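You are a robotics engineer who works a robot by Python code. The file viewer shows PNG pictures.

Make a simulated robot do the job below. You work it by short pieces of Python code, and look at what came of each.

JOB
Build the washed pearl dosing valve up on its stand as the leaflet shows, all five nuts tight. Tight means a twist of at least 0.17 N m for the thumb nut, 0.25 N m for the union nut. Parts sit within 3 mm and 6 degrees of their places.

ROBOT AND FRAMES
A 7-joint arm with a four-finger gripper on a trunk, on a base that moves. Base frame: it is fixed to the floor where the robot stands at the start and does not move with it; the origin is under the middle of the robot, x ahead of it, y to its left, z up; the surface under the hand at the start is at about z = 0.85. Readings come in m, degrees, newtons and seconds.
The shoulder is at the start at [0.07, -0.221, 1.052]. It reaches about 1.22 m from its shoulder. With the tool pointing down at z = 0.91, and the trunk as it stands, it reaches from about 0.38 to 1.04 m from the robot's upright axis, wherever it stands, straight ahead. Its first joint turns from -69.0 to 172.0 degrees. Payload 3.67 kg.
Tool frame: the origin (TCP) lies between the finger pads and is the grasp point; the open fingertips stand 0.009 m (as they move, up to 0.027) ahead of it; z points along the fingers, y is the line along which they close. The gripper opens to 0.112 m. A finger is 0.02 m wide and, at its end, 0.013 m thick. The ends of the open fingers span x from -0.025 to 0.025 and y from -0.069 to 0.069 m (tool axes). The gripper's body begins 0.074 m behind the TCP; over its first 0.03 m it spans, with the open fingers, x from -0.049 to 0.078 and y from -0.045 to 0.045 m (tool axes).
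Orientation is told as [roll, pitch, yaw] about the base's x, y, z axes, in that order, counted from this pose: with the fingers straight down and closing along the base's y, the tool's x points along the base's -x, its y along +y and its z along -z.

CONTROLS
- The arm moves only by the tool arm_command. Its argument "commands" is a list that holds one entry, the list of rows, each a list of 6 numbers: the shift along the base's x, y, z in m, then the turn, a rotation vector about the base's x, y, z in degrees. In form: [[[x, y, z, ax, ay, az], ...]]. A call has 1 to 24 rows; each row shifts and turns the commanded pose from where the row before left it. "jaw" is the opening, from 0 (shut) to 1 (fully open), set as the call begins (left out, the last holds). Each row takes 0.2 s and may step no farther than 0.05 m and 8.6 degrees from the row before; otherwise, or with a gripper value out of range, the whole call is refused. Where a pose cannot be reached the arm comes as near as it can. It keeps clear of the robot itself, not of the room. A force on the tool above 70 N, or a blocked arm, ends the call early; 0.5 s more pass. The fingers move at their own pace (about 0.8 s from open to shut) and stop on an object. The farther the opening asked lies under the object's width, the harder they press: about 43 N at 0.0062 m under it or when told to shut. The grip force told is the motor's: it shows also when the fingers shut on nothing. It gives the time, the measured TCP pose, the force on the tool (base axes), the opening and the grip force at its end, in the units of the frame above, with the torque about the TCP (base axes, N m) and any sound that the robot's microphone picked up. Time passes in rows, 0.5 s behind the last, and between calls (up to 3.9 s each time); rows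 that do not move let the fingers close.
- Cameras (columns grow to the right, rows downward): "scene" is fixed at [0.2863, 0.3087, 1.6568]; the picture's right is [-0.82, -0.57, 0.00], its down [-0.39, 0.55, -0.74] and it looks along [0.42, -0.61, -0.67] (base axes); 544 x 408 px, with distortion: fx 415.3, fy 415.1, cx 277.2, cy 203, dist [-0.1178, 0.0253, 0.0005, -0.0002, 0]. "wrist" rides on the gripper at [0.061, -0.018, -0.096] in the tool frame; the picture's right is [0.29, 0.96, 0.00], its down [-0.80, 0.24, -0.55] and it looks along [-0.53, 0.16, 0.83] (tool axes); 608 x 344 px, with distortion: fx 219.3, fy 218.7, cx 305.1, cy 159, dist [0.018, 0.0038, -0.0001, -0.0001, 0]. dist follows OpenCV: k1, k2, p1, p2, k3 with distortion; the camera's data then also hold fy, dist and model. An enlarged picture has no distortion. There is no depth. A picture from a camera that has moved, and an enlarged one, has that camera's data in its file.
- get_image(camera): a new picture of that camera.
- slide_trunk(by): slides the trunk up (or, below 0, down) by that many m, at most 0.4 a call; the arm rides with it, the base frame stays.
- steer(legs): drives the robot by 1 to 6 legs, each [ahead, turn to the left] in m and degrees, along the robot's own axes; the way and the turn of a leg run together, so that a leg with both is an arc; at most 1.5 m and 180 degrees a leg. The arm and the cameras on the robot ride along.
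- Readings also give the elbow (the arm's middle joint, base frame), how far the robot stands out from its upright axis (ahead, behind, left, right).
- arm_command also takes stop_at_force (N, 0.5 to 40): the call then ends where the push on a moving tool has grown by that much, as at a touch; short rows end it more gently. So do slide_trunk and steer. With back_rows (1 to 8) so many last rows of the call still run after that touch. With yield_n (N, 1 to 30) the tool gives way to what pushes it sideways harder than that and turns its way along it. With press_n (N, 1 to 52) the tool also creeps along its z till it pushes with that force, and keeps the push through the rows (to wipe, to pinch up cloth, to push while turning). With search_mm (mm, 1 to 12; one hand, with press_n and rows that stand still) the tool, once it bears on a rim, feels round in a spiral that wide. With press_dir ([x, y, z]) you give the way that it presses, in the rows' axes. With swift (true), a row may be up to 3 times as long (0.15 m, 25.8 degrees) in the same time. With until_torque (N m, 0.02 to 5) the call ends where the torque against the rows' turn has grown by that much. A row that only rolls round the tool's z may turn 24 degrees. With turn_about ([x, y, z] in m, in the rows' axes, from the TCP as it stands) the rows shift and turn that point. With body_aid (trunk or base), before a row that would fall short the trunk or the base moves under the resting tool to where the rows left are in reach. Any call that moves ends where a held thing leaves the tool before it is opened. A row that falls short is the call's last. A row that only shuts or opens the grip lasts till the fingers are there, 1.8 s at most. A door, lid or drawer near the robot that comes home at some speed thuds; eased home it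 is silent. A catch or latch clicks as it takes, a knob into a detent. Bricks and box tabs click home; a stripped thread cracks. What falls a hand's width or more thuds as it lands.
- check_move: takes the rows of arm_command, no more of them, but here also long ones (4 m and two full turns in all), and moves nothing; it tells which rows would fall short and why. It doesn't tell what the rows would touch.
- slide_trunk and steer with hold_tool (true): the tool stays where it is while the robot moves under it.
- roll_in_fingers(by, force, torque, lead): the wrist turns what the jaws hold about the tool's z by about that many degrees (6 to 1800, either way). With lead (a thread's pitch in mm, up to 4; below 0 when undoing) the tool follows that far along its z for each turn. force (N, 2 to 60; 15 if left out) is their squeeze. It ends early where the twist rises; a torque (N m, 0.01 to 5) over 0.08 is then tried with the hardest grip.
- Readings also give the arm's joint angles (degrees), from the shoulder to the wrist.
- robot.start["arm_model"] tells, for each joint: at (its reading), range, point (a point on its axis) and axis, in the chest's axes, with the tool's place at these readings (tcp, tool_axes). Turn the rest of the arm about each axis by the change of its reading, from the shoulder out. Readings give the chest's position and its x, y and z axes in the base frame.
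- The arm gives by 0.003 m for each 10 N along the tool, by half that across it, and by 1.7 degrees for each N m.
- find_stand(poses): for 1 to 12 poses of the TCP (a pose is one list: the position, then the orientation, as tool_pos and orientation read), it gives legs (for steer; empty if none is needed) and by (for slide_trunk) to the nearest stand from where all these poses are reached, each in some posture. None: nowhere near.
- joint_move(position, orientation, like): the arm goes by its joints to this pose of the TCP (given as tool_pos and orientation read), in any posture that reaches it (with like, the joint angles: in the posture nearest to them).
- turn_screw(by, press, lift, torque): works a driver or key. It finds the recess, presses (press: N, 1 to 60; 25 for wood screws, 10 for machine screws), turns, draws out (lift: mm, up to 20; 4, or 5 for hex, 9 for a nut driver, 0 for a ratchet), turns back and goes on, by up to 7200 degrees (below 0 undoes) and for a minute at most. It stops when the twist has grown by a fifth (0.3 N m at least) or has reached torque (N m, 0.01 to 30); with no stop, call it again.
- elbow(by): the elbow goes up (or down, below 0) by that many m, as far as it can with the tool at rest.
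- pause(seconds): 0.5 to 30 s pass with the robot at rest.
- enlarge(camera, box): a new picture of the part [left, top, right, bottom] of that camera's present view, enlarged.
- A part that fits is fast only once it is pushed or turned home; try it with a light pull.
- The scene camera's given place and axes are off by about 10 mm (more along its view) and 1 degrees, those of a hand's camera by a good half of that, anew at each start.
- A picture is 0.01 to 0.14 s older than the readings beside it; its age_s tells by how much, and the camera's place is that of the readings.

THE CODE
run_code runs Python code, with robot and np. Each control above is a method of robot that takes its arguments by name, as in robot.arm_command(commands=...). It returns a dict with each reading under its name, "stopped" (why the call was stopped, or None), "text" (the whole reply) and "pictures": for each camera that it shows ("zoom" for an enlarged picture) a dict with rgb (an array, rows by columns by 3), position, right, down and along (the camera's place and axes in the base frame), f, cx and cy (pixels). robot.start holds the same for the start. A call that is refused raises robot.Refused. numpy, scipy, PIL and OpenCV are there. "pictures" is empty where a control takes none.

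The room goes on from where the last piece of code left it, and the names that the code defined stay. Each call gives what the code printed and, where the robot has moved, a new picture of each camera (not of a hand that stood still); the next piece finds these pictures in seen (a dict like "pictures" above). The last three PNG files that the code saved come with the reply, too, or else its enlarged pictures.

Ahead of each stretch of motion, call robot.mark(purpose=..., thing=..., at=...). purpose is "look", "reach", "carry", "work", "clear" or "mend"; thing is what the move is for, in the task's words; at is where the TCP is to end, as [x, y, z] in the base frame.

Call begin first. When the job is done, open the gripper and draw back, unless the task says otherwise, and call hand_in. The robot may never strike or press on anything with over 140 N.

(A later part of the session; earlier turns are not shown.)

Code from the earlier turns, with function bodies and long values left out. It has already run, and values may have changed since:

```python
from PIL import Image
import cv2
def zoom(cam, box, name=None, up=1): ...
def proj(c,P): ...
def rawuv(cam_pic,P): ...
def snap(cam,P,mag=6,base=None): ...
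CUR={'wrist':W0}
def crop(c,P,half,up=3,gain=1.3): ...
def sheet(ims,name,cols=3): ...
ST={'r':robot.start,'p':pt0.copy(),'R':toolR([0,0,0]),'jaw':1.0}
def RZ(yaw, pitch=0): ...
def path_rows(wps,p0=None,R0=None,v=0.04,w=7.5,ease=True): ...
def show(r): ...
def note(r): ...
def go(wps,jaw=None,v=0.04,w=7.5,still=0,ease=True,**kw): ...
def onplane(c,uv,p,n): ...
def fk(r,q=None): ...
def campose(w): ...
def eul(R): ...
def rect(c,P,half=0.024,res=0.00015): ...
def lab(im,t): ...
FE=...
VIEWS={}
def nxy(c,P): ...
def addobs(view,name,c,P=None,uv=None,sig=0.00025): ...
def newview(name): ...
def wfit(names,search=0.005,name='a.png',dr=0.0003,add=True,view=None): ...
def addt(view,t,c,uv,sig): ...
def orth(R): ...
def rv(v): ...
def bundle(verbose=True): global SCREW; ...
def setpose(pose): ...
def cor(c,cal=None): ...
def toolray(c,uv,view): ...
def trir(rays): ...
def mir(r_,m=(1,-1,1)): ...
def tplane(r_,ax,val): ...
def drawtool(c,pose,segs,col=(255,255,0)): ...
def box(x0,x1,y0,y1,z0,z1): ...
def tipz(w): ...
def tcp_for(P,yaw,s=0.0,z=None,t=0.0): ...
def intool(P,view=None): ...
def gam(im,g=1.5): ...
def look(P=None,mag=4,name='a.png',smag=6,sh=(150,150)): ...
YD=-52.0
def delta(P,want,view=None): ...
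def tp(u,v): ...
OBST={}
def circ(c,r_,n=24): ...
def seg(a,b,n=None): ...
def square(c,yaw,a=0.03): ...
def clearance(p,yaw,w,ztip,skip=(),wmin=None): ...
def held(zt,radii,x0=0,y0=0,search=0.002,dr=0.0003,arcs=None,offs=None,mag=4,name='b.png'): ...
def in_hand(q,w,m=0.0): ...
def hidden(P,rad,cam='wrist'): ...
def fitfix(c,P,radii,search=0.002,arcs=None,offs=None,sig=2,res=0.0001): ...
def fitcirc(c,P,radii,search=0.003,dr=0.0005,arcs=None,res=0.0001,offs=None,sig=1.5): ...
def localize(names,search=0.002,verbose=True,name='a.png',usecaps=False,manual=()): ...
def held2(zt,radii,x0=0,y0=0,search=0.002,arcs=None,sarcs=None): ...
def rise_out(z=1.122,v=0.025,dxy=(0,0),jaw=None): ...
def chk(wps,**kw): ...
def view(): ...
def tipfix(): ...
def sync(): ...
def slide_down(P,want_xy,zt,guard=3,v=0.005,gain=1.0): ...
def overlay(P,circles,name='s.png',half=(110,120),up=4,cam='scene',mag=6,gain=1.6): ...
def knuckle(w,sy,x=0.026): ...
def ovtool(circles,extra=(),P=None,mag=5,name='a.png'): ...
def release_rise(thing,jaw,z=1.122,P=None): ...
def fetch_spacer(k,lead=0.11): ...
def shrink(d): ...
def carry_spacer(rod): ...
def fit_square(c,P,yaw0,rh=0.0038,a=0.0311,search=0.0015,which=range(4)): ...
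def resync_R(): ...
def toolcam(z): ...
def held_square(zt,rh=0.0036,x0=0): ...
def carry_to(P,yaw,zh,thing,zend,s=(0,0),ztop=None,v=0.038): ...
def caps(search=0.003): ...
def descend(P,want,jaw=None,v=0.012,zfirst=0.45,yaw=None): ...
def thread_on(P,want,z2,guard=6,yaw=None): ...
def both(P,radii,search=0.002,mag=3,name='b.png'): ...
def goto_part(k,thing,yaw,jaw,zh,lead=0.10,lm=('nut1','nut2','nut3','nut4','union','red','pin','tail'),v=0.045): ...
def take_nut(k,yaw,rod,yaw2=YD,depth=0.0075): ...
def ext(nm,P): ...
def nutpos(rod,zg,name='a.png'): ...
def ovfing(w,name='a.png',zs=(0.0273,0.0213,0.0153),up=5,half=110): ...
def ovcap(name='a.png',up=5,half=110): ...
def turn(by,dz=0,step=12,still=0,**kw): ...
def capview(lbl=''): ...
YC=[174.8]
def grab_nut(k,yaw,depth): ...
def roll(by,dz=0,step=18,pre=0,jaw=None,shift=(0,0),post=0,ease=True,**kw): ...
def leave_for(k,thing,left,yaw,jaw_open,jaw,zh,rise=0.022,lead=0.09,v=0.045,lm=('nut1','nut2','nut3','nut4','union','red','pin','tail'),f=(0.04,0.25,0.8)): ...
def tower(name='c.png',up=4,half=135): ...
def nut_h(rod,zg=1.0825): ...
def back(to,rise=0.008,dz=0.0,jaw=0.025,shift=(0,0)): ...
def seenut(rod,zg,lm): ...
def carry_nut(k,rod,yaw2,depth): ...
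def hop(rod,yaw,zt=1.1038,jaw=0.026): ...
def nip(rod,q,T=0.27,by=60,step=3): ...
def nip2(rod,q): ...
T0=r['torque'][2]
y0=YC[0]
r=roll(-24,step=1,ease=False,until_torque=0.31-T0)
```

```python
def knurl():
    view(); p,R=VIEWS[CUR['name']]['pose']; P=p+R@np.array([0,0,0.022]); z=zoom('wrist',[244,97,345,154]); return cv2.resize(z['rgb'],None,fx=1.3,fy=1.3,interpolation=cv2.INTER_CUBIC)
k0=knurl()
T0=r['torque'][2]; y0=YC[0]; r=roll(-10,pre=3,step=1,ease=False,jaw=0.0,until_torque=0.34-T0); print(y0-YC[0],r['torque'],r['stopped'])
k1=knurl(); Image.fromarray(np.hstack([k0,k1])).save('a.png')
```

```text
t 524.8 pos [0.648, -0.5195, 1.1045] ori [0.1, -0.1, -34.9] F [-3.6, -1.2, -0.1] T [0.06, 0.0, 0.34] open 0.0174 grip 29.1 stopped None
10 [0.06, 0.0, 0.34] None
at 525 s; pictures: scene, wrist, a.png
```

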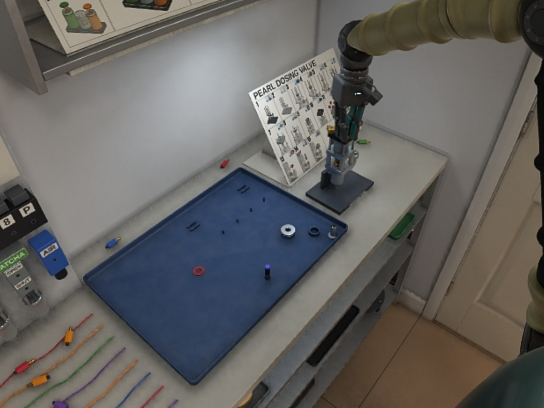

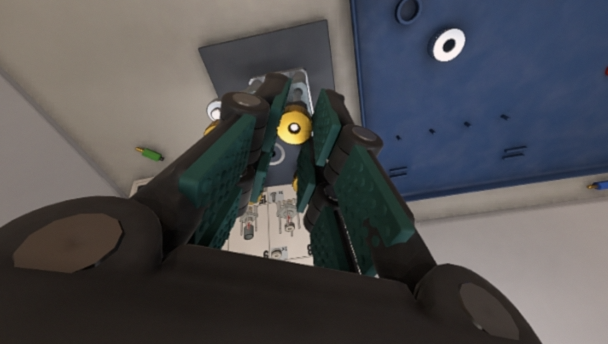

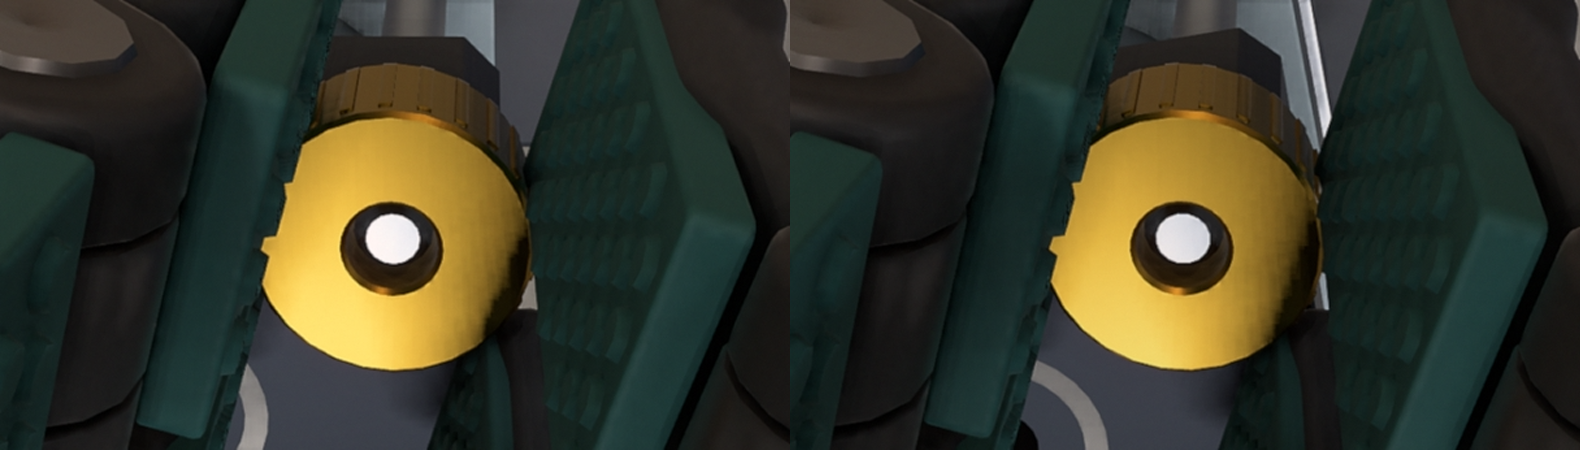

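```python
def nip2(rod,q,by=18):
    robot.mark(purpose='work',thing='thumb nut',at=[float(x) for x in ST['p']])
    d=shrink(delta(FE['n'+rod[-1]][0],[0,0,q[2]])); y0=YC[0]
    r=roll(-by,pre=2,step=1,ease=False,jaw=0.0095,shift=d[:2] if np.linalg.norm(d[:2])>0.0005 else (0,0),until_torque=0.31)
    print(rod,'turned',y0-YC[0],'static',r['torque'][2],r['stopped']); return r
for rod in('rodD','rodA'):
    q=hop(rod,8)
    assert 3.5<27.3-q[2]*1000<9 and np.linalg.norm(q[:2])<0.003
    r=nip2(rod,q)
    if not r['stopped'] and r['torque'][2]<0.25: break
tower('a.png')
```

```text
t 527.3 pos [0.6451, -0.5624, 1.1021] ori [0.4, -0.2, 8.3] F [0.4, 0.5, 0.3] T [-0.03, -0.01, 0.01] open 0.0261 grip 0.0 stopped None
pose [ 0.6442 -0.5617  1.1024] [ 0.36 -0.21  8.3 ] true-cmd [ 1.2  0.9 -1.4] true-read [-0.9  0.7  0.3] res {'nD': 0.5, 'port': 0.4}
nut in hand [ 1.4094 -0.8143 19.5561] depth 7.743863539589093
t 535.2 pos [0.6437, -0.5621, 1.1018] ori [0.4, -0.5, -6.8] F [0.0, -0.9, -0.1] T [-0.03, 0.0, 0.1] open 0.0175 grip 27.8 stopped stopped in row 20: the torque grew by the amount asked; the commanded pose is now the measured one
rodD turned 14.8 static 0.1 stopped in row 20: the torque grew by the amount asked; the commanded pose is now the measured one
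t 538.1 pos [0.6938, -0.5252, 1.1047] ori [0.3, -0.2, 7.7] F [0.6, -0.4, 0.4] T [-0.01, 0.01, -0.03] open 0.0256 grip 0.0 stopped None
pose [ 0.6926 -0.5247  1.105 ] [ 0.3  -0.19  7.68] true-cmd [ 0.5 -0.5  1.2] true-read [-1.2  0.5  0.3] res {'nA': 0.5, 'nC': 0.6}
nut in hand [ 0.4722  0.4019 22.1229] depth 5.177072699216186
t 540.3 pos [0.6925, -0.5247, 1.1043] ori [0.5, -0.4, 5.5] F [-1.1, 3.1, 1.1] T [0.0, -0.01, 0.04] open 0.0167 grip 29.1 stopped stopped in row 6: the torque grew by the amount asked; the commanded pose is now the measured one
rodA turned 2.5 static 0.04 stopped in row 6: the torque grew by the amount asked; the commanded pose is now the measured one
at 540 s; pictures: scene, wrist, a.png
```

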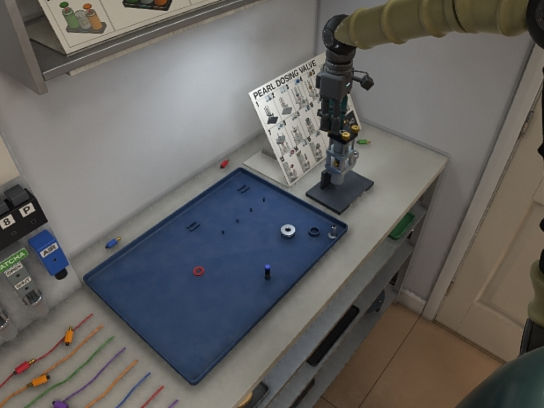

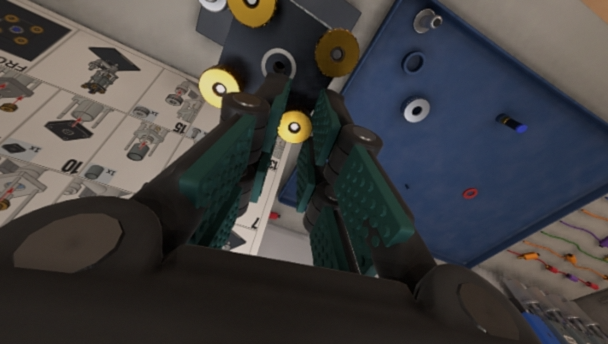

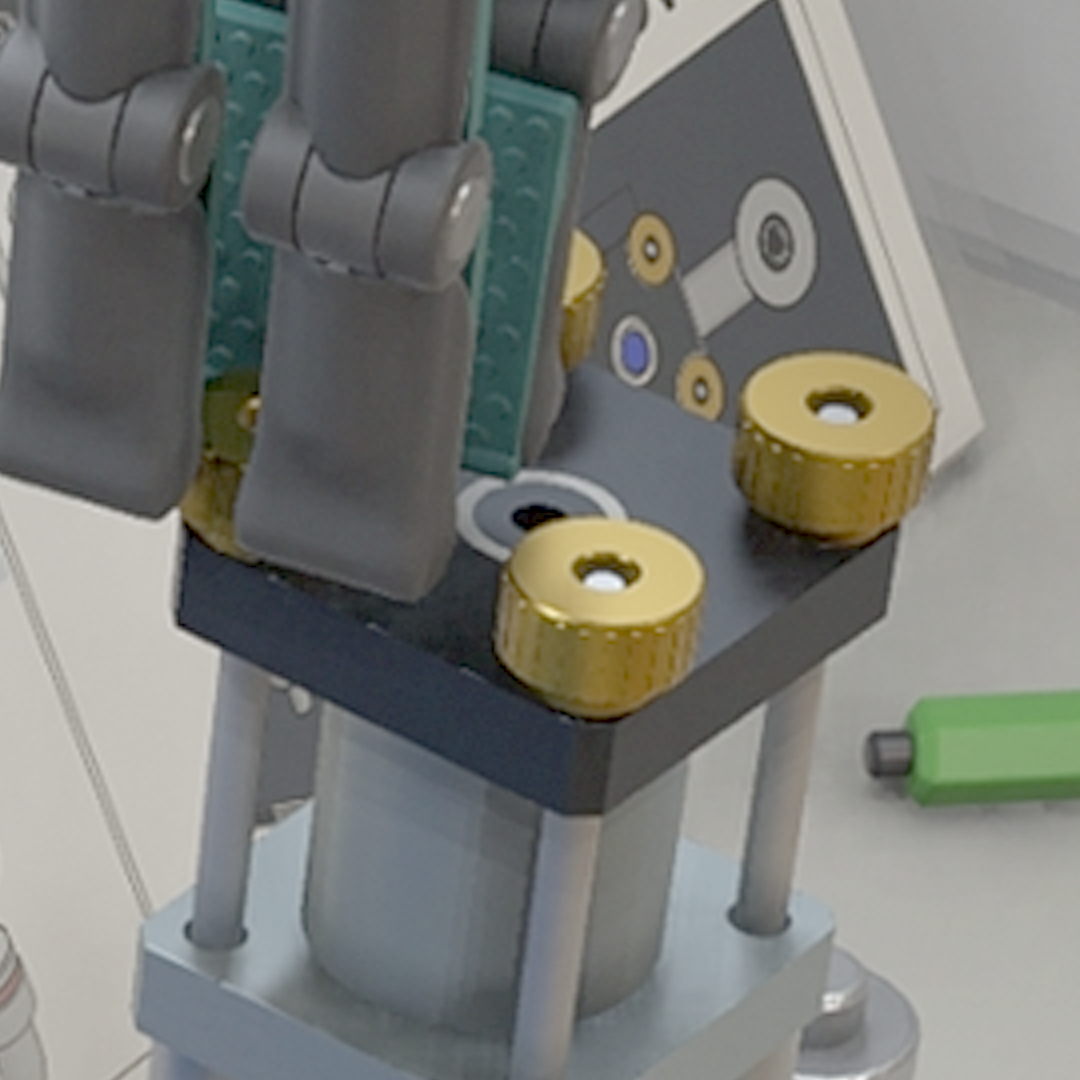

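```python
P=FE['pin'][0]-[0,0,0.02]; z=snap('scene',P,mag=6); c=crop(z,P,110,up=3.6,gain=2.2)
zw=snap('wrist',P,mag=6); cw=crop(zw,P,110,up=3.6,gain=2.0)
sheet([c['rgb'],cw['rgb']],'a.png',2)
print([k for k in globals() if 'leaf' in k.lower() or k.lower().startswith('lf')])
import glob,os
print(sorted([f for f in glob.glob('*.png') if 'zoom' not in f])[:60])
```

```text
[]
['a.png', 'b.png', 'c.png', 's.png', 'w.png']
at 540 s; pictures: a.png
```

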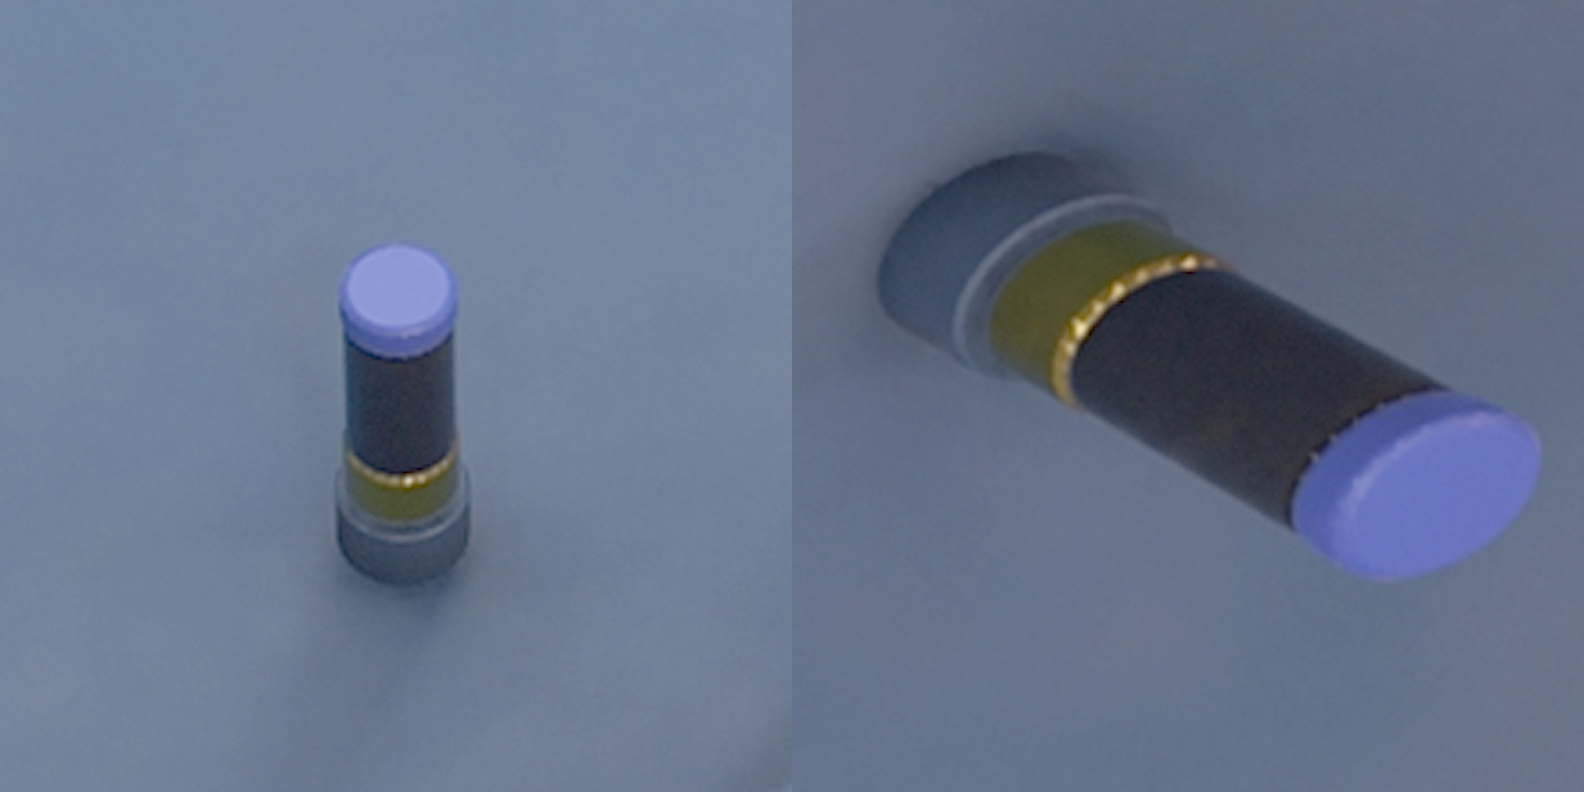

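```python
print(FE['pin'], clearance(FE['pin'][0],YD,0.026,0.875,skip=('pin',)))
q=leave_for('pin','blue-topped pin','thumb nut',YD,0.026,None,0.938,rise=0.024,lead=0.10)
P=FE['pin'][0]
def rings(P,lst,name='b.png',half=110,up=3.6,mid=-0.02,wm=4):
    out=[]; t=np.linspace(0,2*np.pi,30)
    for cam in('scene','wrist'):
        C=P+[0,0,mid]; z=snap(cam,C,mag=6 if cam=='scene' else wm); c=crop(z,C,half if cam=='scene' else 150,up=up if cam=='scene' else up*half/150,gain=2.0); im=c['rgb'].copy()
        for dz,rad in lst:
            for u in proj(c,P+np.c_[rad*np.cos(t),rad*np.sin(t),0*t+dz]): cv2.circle(im,tuple(np.int32(np.round(u))),1,(0,255,0),-1)
        out.append(im)
    sheet(out,name,2)
rings(P,[(0,0.006),(-0.005,0.0068),(-0.027,0.0068),(-0.034,0.008),(-0.0435,0.008)])
tower()
```

```text
[array([ 0.6527, -0.1847,  0.8973]), [np.float64(0.005526969873538368)]] [(np.float64(167.6), 'tail')]
11 every row is in reach
t 540.9 pos [0.6925, -0.5251, 1.1048] ori [0.5, -0.4, 5.5] F [0.8, 1.1, -0.2] T [-0.02, 0.01, 0.02] open 0.0258 grip 0.0 stopped None
t 543.9 pos [0.6528, -0.1844, 0.9396] ori [0.4, -0.5, -51.8] F [-0.4, 0.3, 0.5] T [-0.02, -0.04, 0.01] open 0.0258 grip 0.1 stopped None
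pose [ 0.6529 -0.1849  0.9394] [  0.5   -0.59 -51.81] true-cmd [ 0.1 -0.2  1.4] true-read [ 0.1 -0.5 -0.2] res {'red': 0.3, 'pin': 0.7, 'capL': 0.6, 'capR': 1.7}
pin [ 0.6735 -0.3203 42.1468]
at 544 s; pictures: scene, wrist, a.png, b.png, c.png
```

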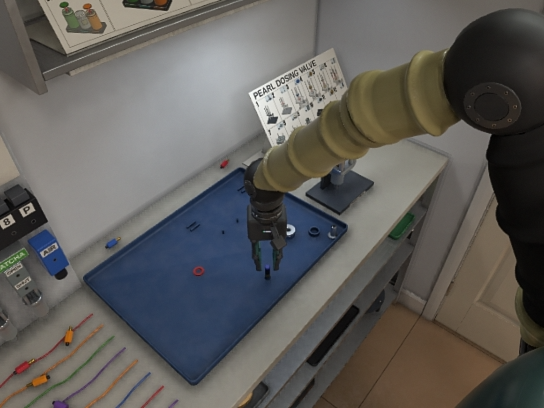

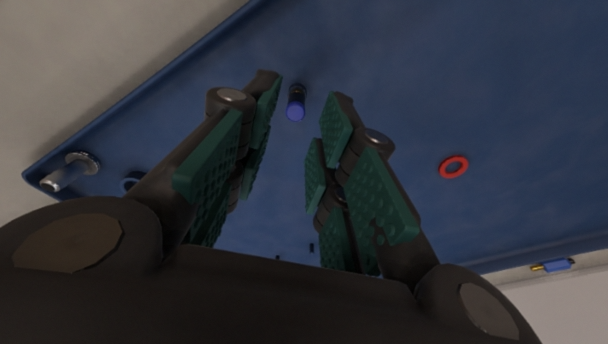

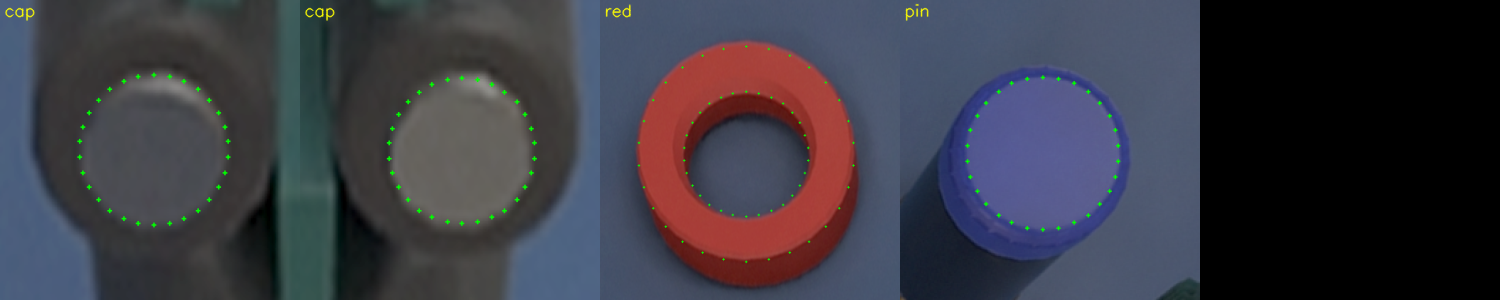

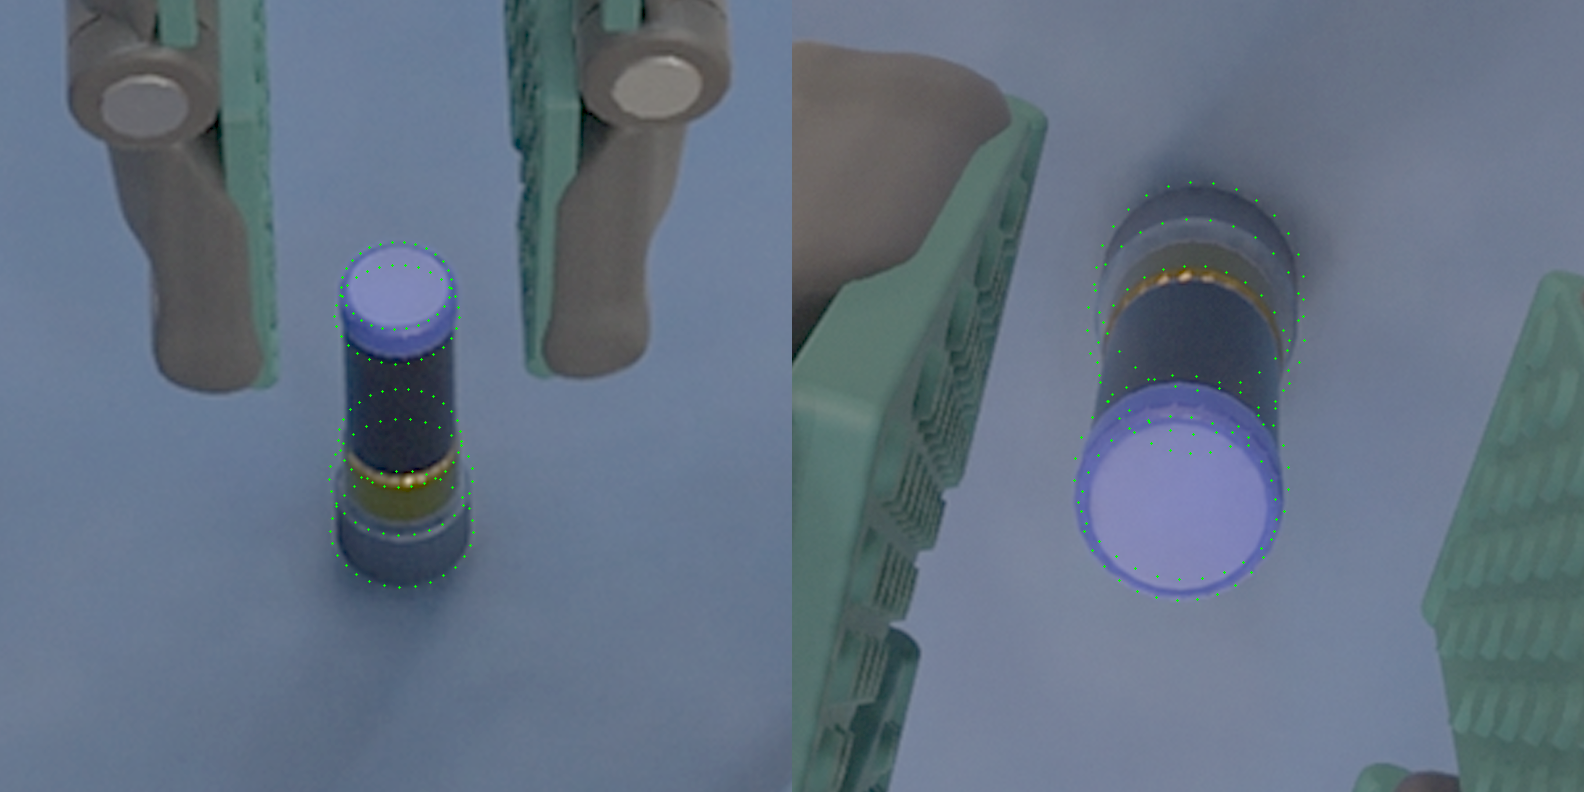

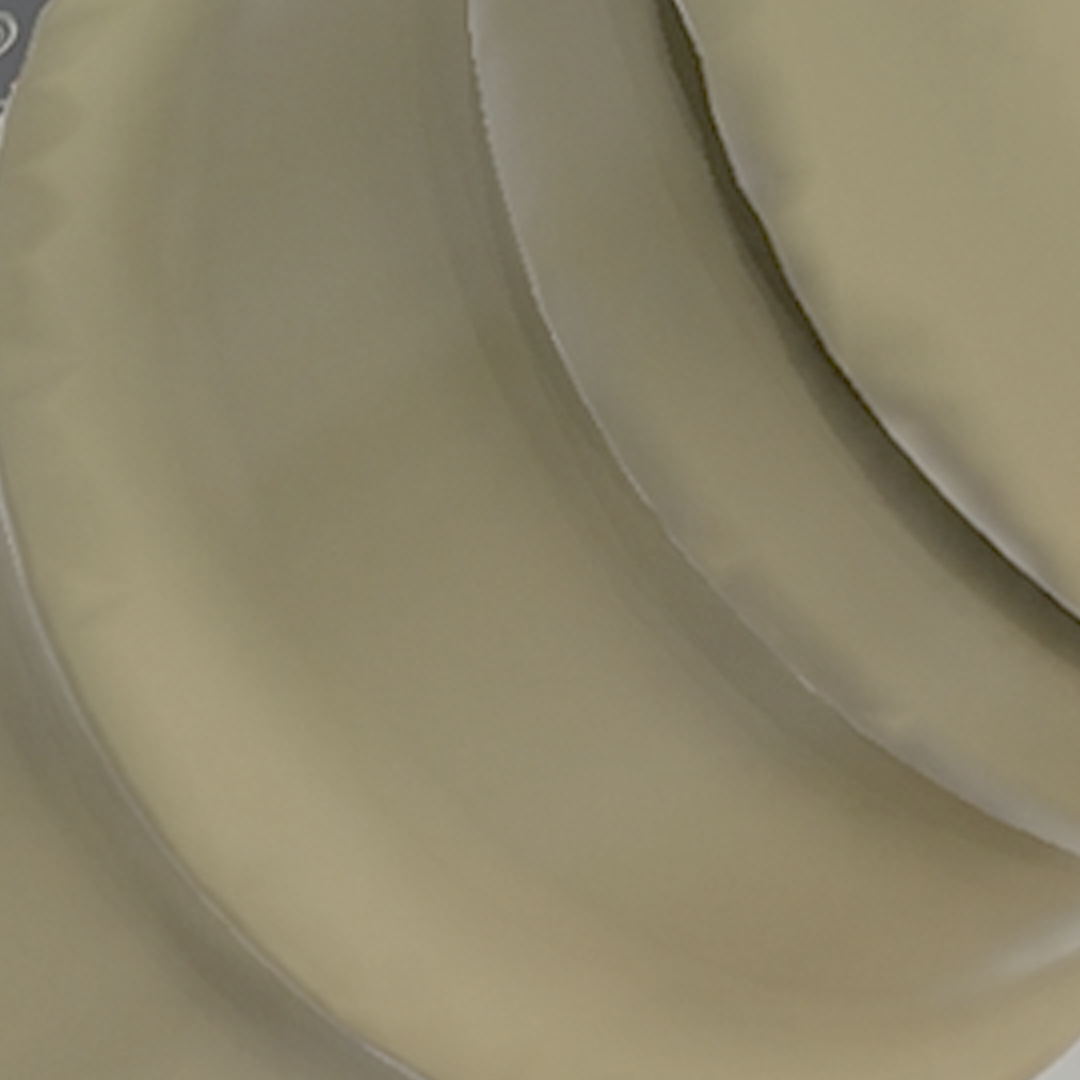

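```python
r=descend(FE['pin'][0],[0,0,0.0266-0.014],jaw=0.018,yaw=YD)
r=go([(ST['p'],None)],jaw=0.0042,still=2)
view(); localize(['red'],usecaps=True,name=None)
ovtool([(0,0,0.0055,0.0126),(0,0,0.0065,0.0126+0.027),(0,0,0.0065,0.0126+0.034)],name='b.png',mag=4)
```

```text
shift [ -0.2804   0.2519 -29.5539]
t 545.1 pos [0.6537, -0.1866, 0.9076] ori [-0.1, -0.1, -52.3] F [-0.2, 0.4, -1.0] T [-0.01, 0.0, -0.01] open 0.0179 grip 0.0 stopped None
t 546.1 pos [0.6535, -0.1862, 0.9077] ori [-0.1, 0.0, -52.3] F [-0.2, 0.1, 0.0] T [0.04, 0.01, -0.02] open 0.0067 grip 38.7 stopped None
pose [ 0.6527 -0.1857  0.9084] [ -0.03  -0.03 -52.3 ] true-cmd [ 0.2 -1.1 -1.4] true-read [-0.8  0.5  0.7] res {'red': 0.3, 'capL': 0.8, 'capR': 0.4}
at 546 s; pictures: scene, wrist, b.png
```

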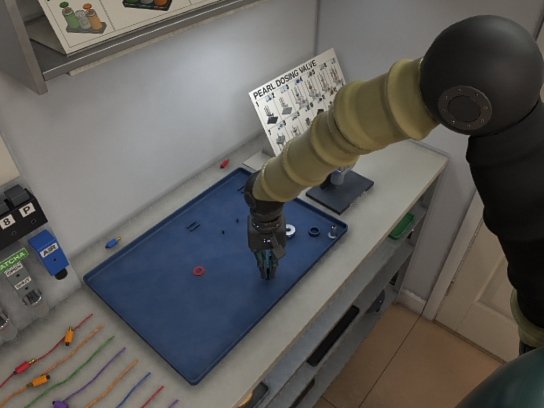

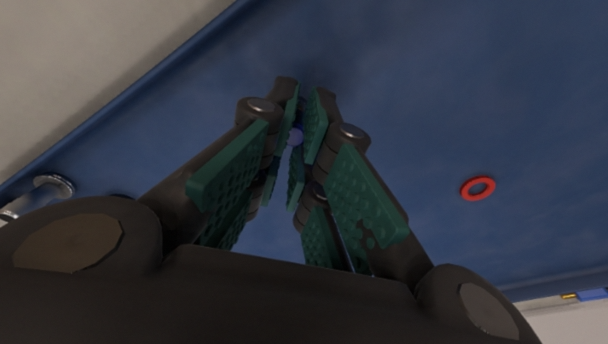

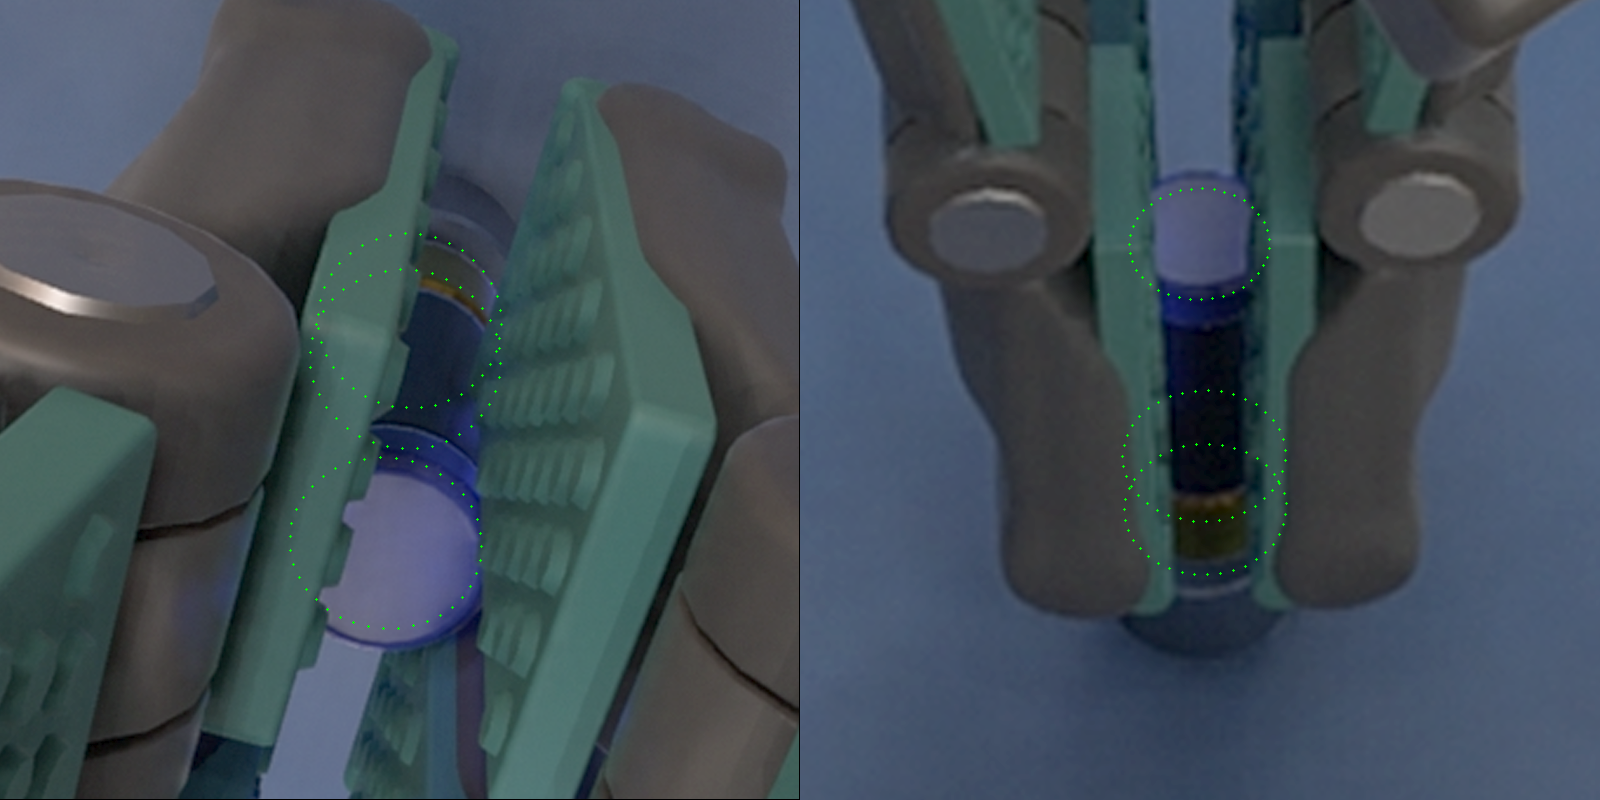

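```python
del OBST['pin']
FE['captop'][0]=np.array([0.6674,-0.5434,1.0691])
sync()
r=carry_to(FE['captop'][0],YD,1.131,'blue-topped pin',1.114,ztop=1.153,v=0.04); YC[0]=YD
view(); localize(['nA','nB','nC','nD','port'],usecaps=True)
P=FE['captop'][0]; zs_=snap('scene',P); Qs,rs,o2=fitcirc(zs_,P,FE['captop'][1],search=0.002,dr=0.0001,sig=2)
zw=snap('wrist',P,mag=4); Qw,rw,o1=fitcirc(zw,P,FE['captop'][1],search=0.002,dr=0.0001,sig=2)
print('cap centre',Qs,Qw,intool(Qw)*1000)
ovtool([(0,0,0.0055,0.011),(0,0,0.0065,0.011+0.034),(0,0,0.003,0.011+0.0425)],[(FE['captop'][0],0.00335)],name='b.png',mag=4,P=VIEWS[CUR['name']]['pose'][0]+[0,0,-0.048])
```

```text
14 every row is in reach
t 549.7 pos [0.6658, -0.5441, 1.1312] ori [-0.1, 0.0, -52.3] F [0.2, 0.5, -0.3] T [-0.05, -0.01, -0.01] open 0.0067 grip 37.9 stopped None
pose [ 0.6658 -0.5438  1.1306] [ -0.1  -0.  -52.3] true-cmd [-1.6 -0.4 -0.4] true-read [ 0.   0.3 -0.6] res {'nC': 0.0, 'capL': 0.7, 'capR': 0.9}
cap centre [ 0.668  -0.5431  1.0691] [ 0.6679 -0.5434  1.0691] [-1.0084  1.9092 61.5454]
at 550 s; pictures: scene, wrist, a.png, b.png
```

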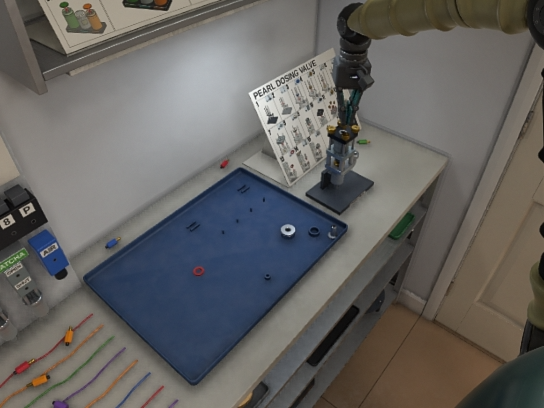

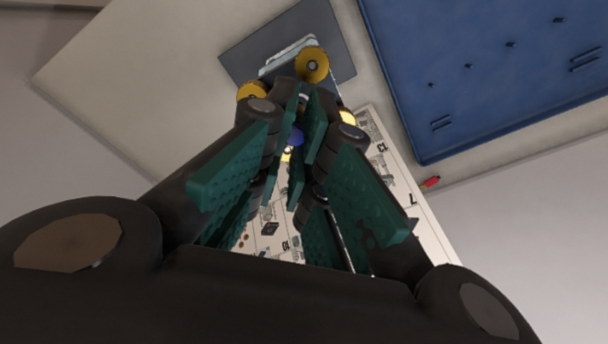

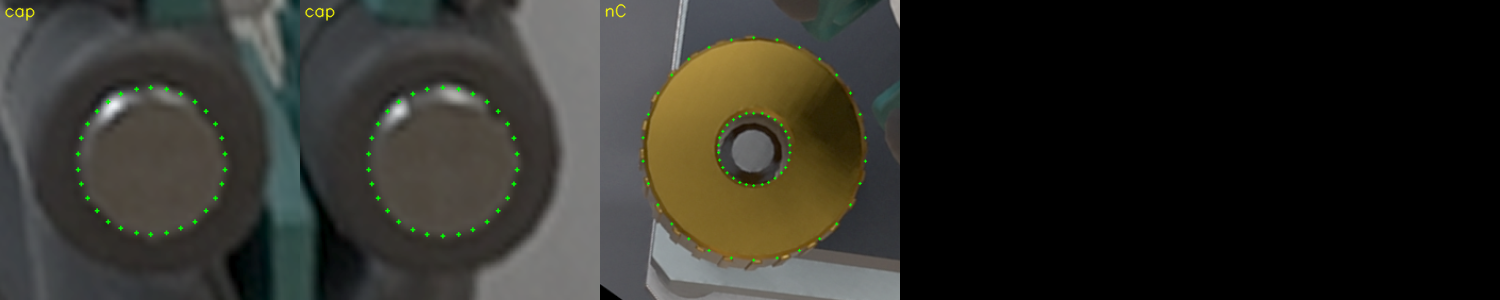

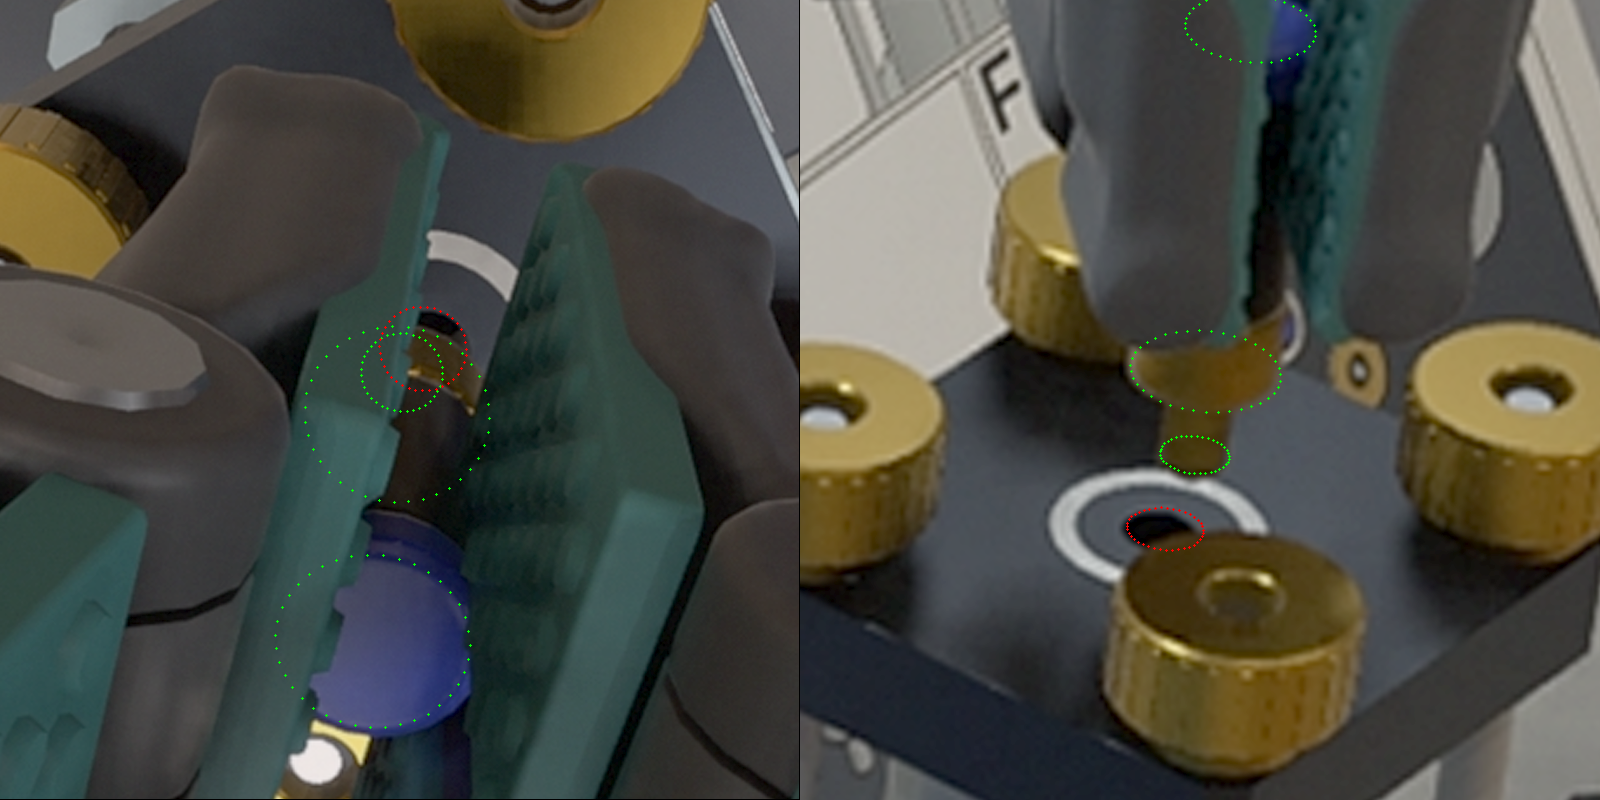

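```python
FE['captop'][0]=np.array([0.6680,-0.5433,1.0691])
robot.mark(purpose='carry',thing='blue-topped pin',at=[0.668,-0.5433,1.114])
r=thread_on(FE['captop'][0],[0,0],1.1125,guard=6); print(r['text'])
view(); localize(['nA','nB','nC','nD','port'],usecaps=True,name=None)
print(intool(FE['captop'][0])*1000)
ovtool([(0,0,0.0055,0.011),(0,0,0.0065,0.011+0.034),(0,0,0.003,0.011+0.0425)],[(FE['captop'][0],0.00335)],name='b.png',mag=4,P=VIEWS[CUR['name']]['pose'][0]+[0,0,-0.04])
```

```text
need [2.269 0.517 0.   ] shift [1.316  0.2999 0.    ]
t 551.4 pos [0.6671, -0.5433, 1.1229] ori [-0.1, -0.1, -52.3] F [0.1, -0.6, -0.8] T [-0.01, 0.02, 0.02] open 0.0067 grip 38.3 stopped stopped in row 6: the force on the tool changed by as much as was asked; the commanded pose now lies on the row's line, as far along as the tool got
t: 551.4
tool_pos: [0.6671, -0.5433, 1.1229]
orientation: [-0.1, -0.1, -52.3]
ft_force: [0.1, -0.6, -0.8]
torque: [-0.01, 0.02, 0.02]
opening: 0.0067
gripper_force: 38.3
joint angles: [159.8, 9.4, -27.4, 93.4, 1.4, -64.4, 22.9]
elbow: [0.2786, -0.324, 1.5217]
joints allow a turn about the tool's z of: [190.0, -240.0]
trunk travel left (down, up): [-0.5, 0.34]
robot x, y, heading: [-0.0009, -0.0001, -0.4]
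stands out: [0.733, 0.28, 0.3, 0.606]
chest position: [0.0005, -0.0007, 1.0523]
chest axes: [[1.0, 0.0, -0.0002], [0.0, 1.0, 0.0004], [0.0002, -0.0004, 1.0]]
stopped in row 6: the force on the tool changed by as much as was asked; the commanded pose now lies on the row's line, as far along as the tool got
pose [ 0.668  -0.5434  1.1232] [ -0.1  -0.1 -52.3] true-cmd [ 0.9 -0.1  0.3] true-read [ 0.9 -0.1  0.3] res {'nC': 0.1, 'capL': 0.6, 'capR': 1.3}
[ 0.1963  0.1951 54.0584]
at 551 s; pictures: scene, wrist, b.png
```

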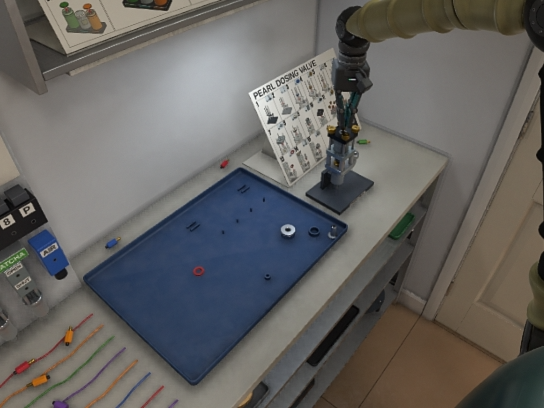

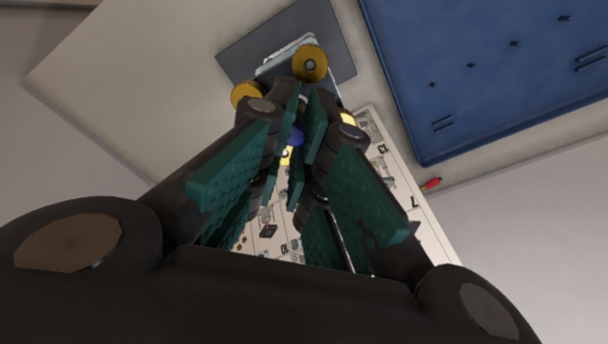

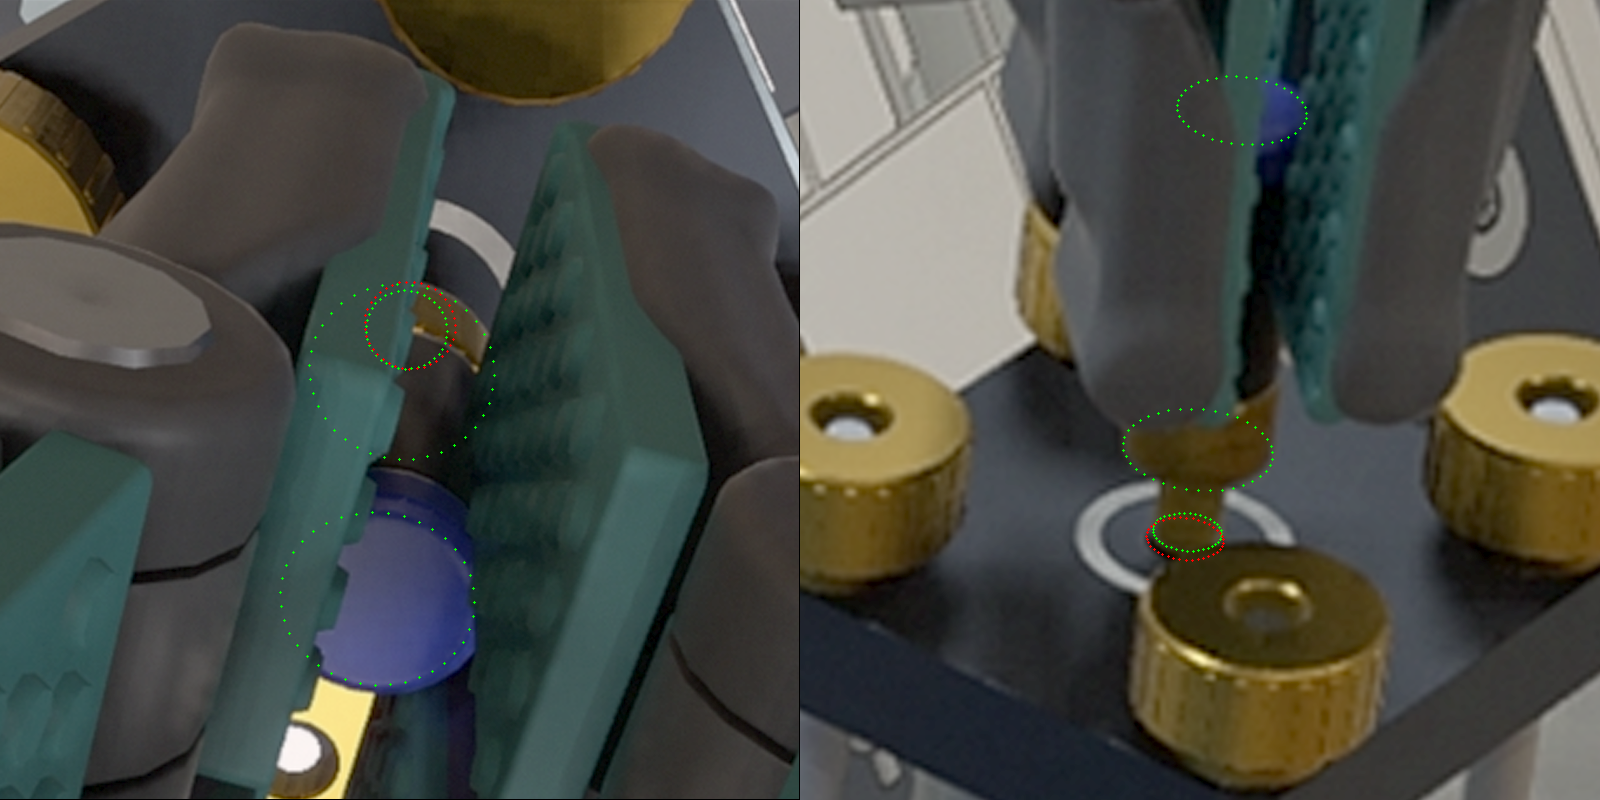

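```python
P=FE['captop'][0]+[0,0,0.003]; acc=[]
for i in range(4):
    z=snap('scene',P,mag=6); c=crop(z,P,32,up=14,gain=1.0); acc.append(c['rgb'].astype(float))
im=np.mean(acc,0); im=(255*np.clip(im/110,0,1)**0.7).astype(np.uint8); im2=im.copy()
t=np.linspace(0,2*np.pi,40)
for u in proj(c,FE['captop'][0]+np.c_[0.00335*np.cos(t),0.00335*np.sin(t),0*t]): cv2.circle(im2,tuple(np.int32(np.round(u))),1,(255,0,0),-1)
Image.fromarray(np.hstack([im,im2])).save('a.png')
```

```text
at 551 s; pictures: a.png
```

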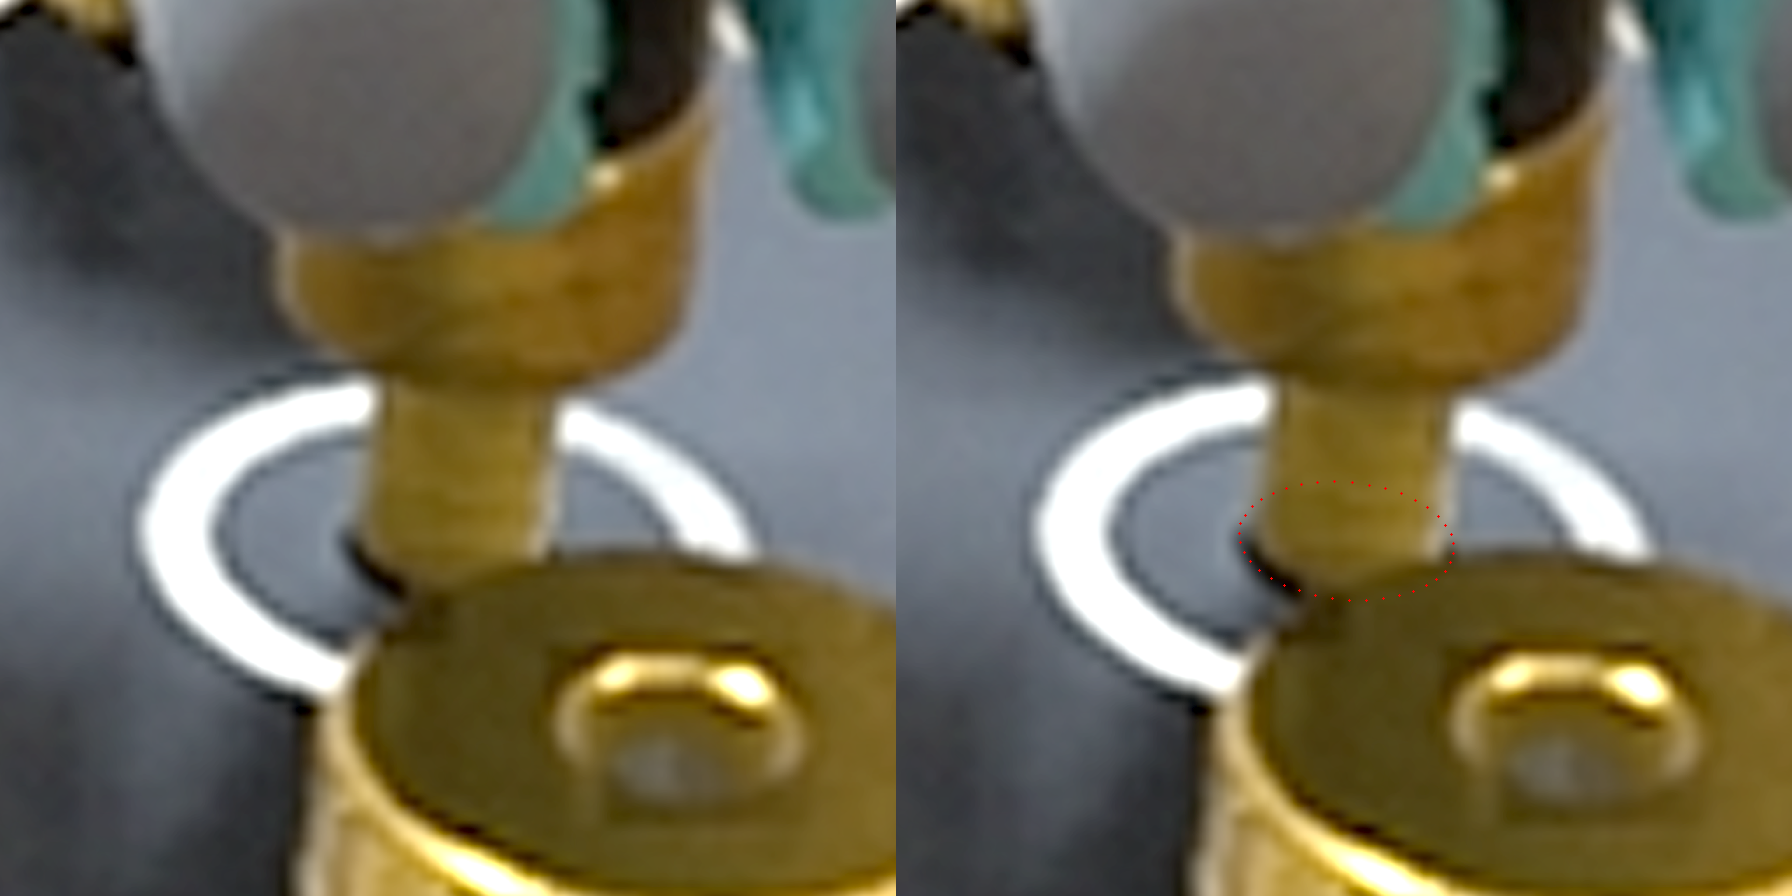

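```python
robot.mark(purpose='work',thing='blue-topped pin',at=[0.668,-0.5433,1.114])
r=robot.arm_command(commands=[[[0]*6]*3],press_n=10,search_mm=1.5); print(r['text']); note(r); ST['p']=np.array(r['tool_pos'])
view(); localize(['nA','nB','nC','nD','port'],usecaps=True,name=None)
print(intool(FE['captop'][0])*1000)
ovtool([(0,0,0.0055,0.011),(0,0,0.0065,0.011+0.034)],[(FE['captop'][0],0.00335)],name='b.png',mag=4,P=VIEWS[CUR['name']]['pose'][0]+[0,0,-0.035])
```

```text
t: 565.4
tool_pos: [0.6685, -0.5442, 1.1138]
orientation: [0.1, 0.1, -53.3]
ft_force: [-0.2, 0.1, 1.0]
mean force: [0.14, 0.67, 7.22]
torque: [0.08, 0.01, 0.01]
opening: 0.0064
gripper_force: 38.0
joint angles: [159.3, 9.4, -27.7, 93.9, 2.2, -63.5, 23.3]
elbow: [0.2785, -0.3236, 1.517]
joints allow a turn about the tool's z of: [190.0, -240.0]
the tool went since the first touch: [-0.0002, -0.0002, -0.0051]
trunk travel left (down, up): [-0.5, 0.34]
robot x, y, heading: [-0.0009, -0.0001, -0.4]
stands out: [0.733, 0.28, 0.3, 0.608]
chest position: [0.0004, -0.0005, 1.0522]
chest axes: [[1.0, -0.0001, -0.0001], [0.0001, 1.0, 0.0003], [0.0001, -0.0003, 1.0]]
heard: snap
stopped in row 3: it sank and bears again, or is held from two sides; the commanded pose is now the measured one
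pose [ 0.6679 -0.5439  1.1147] [  0.1    0.11 -53.3 ] true-cmd [-0.6  0.3  0.9] true-read [-0.6  0.3  0.9] res {'nC': 0.2, 'capL': 0.6, 'capR': 0.7}
[ 0.2904  0.3453 45.5681]
at 565 s; pictures: scene, wrist, b.png
```

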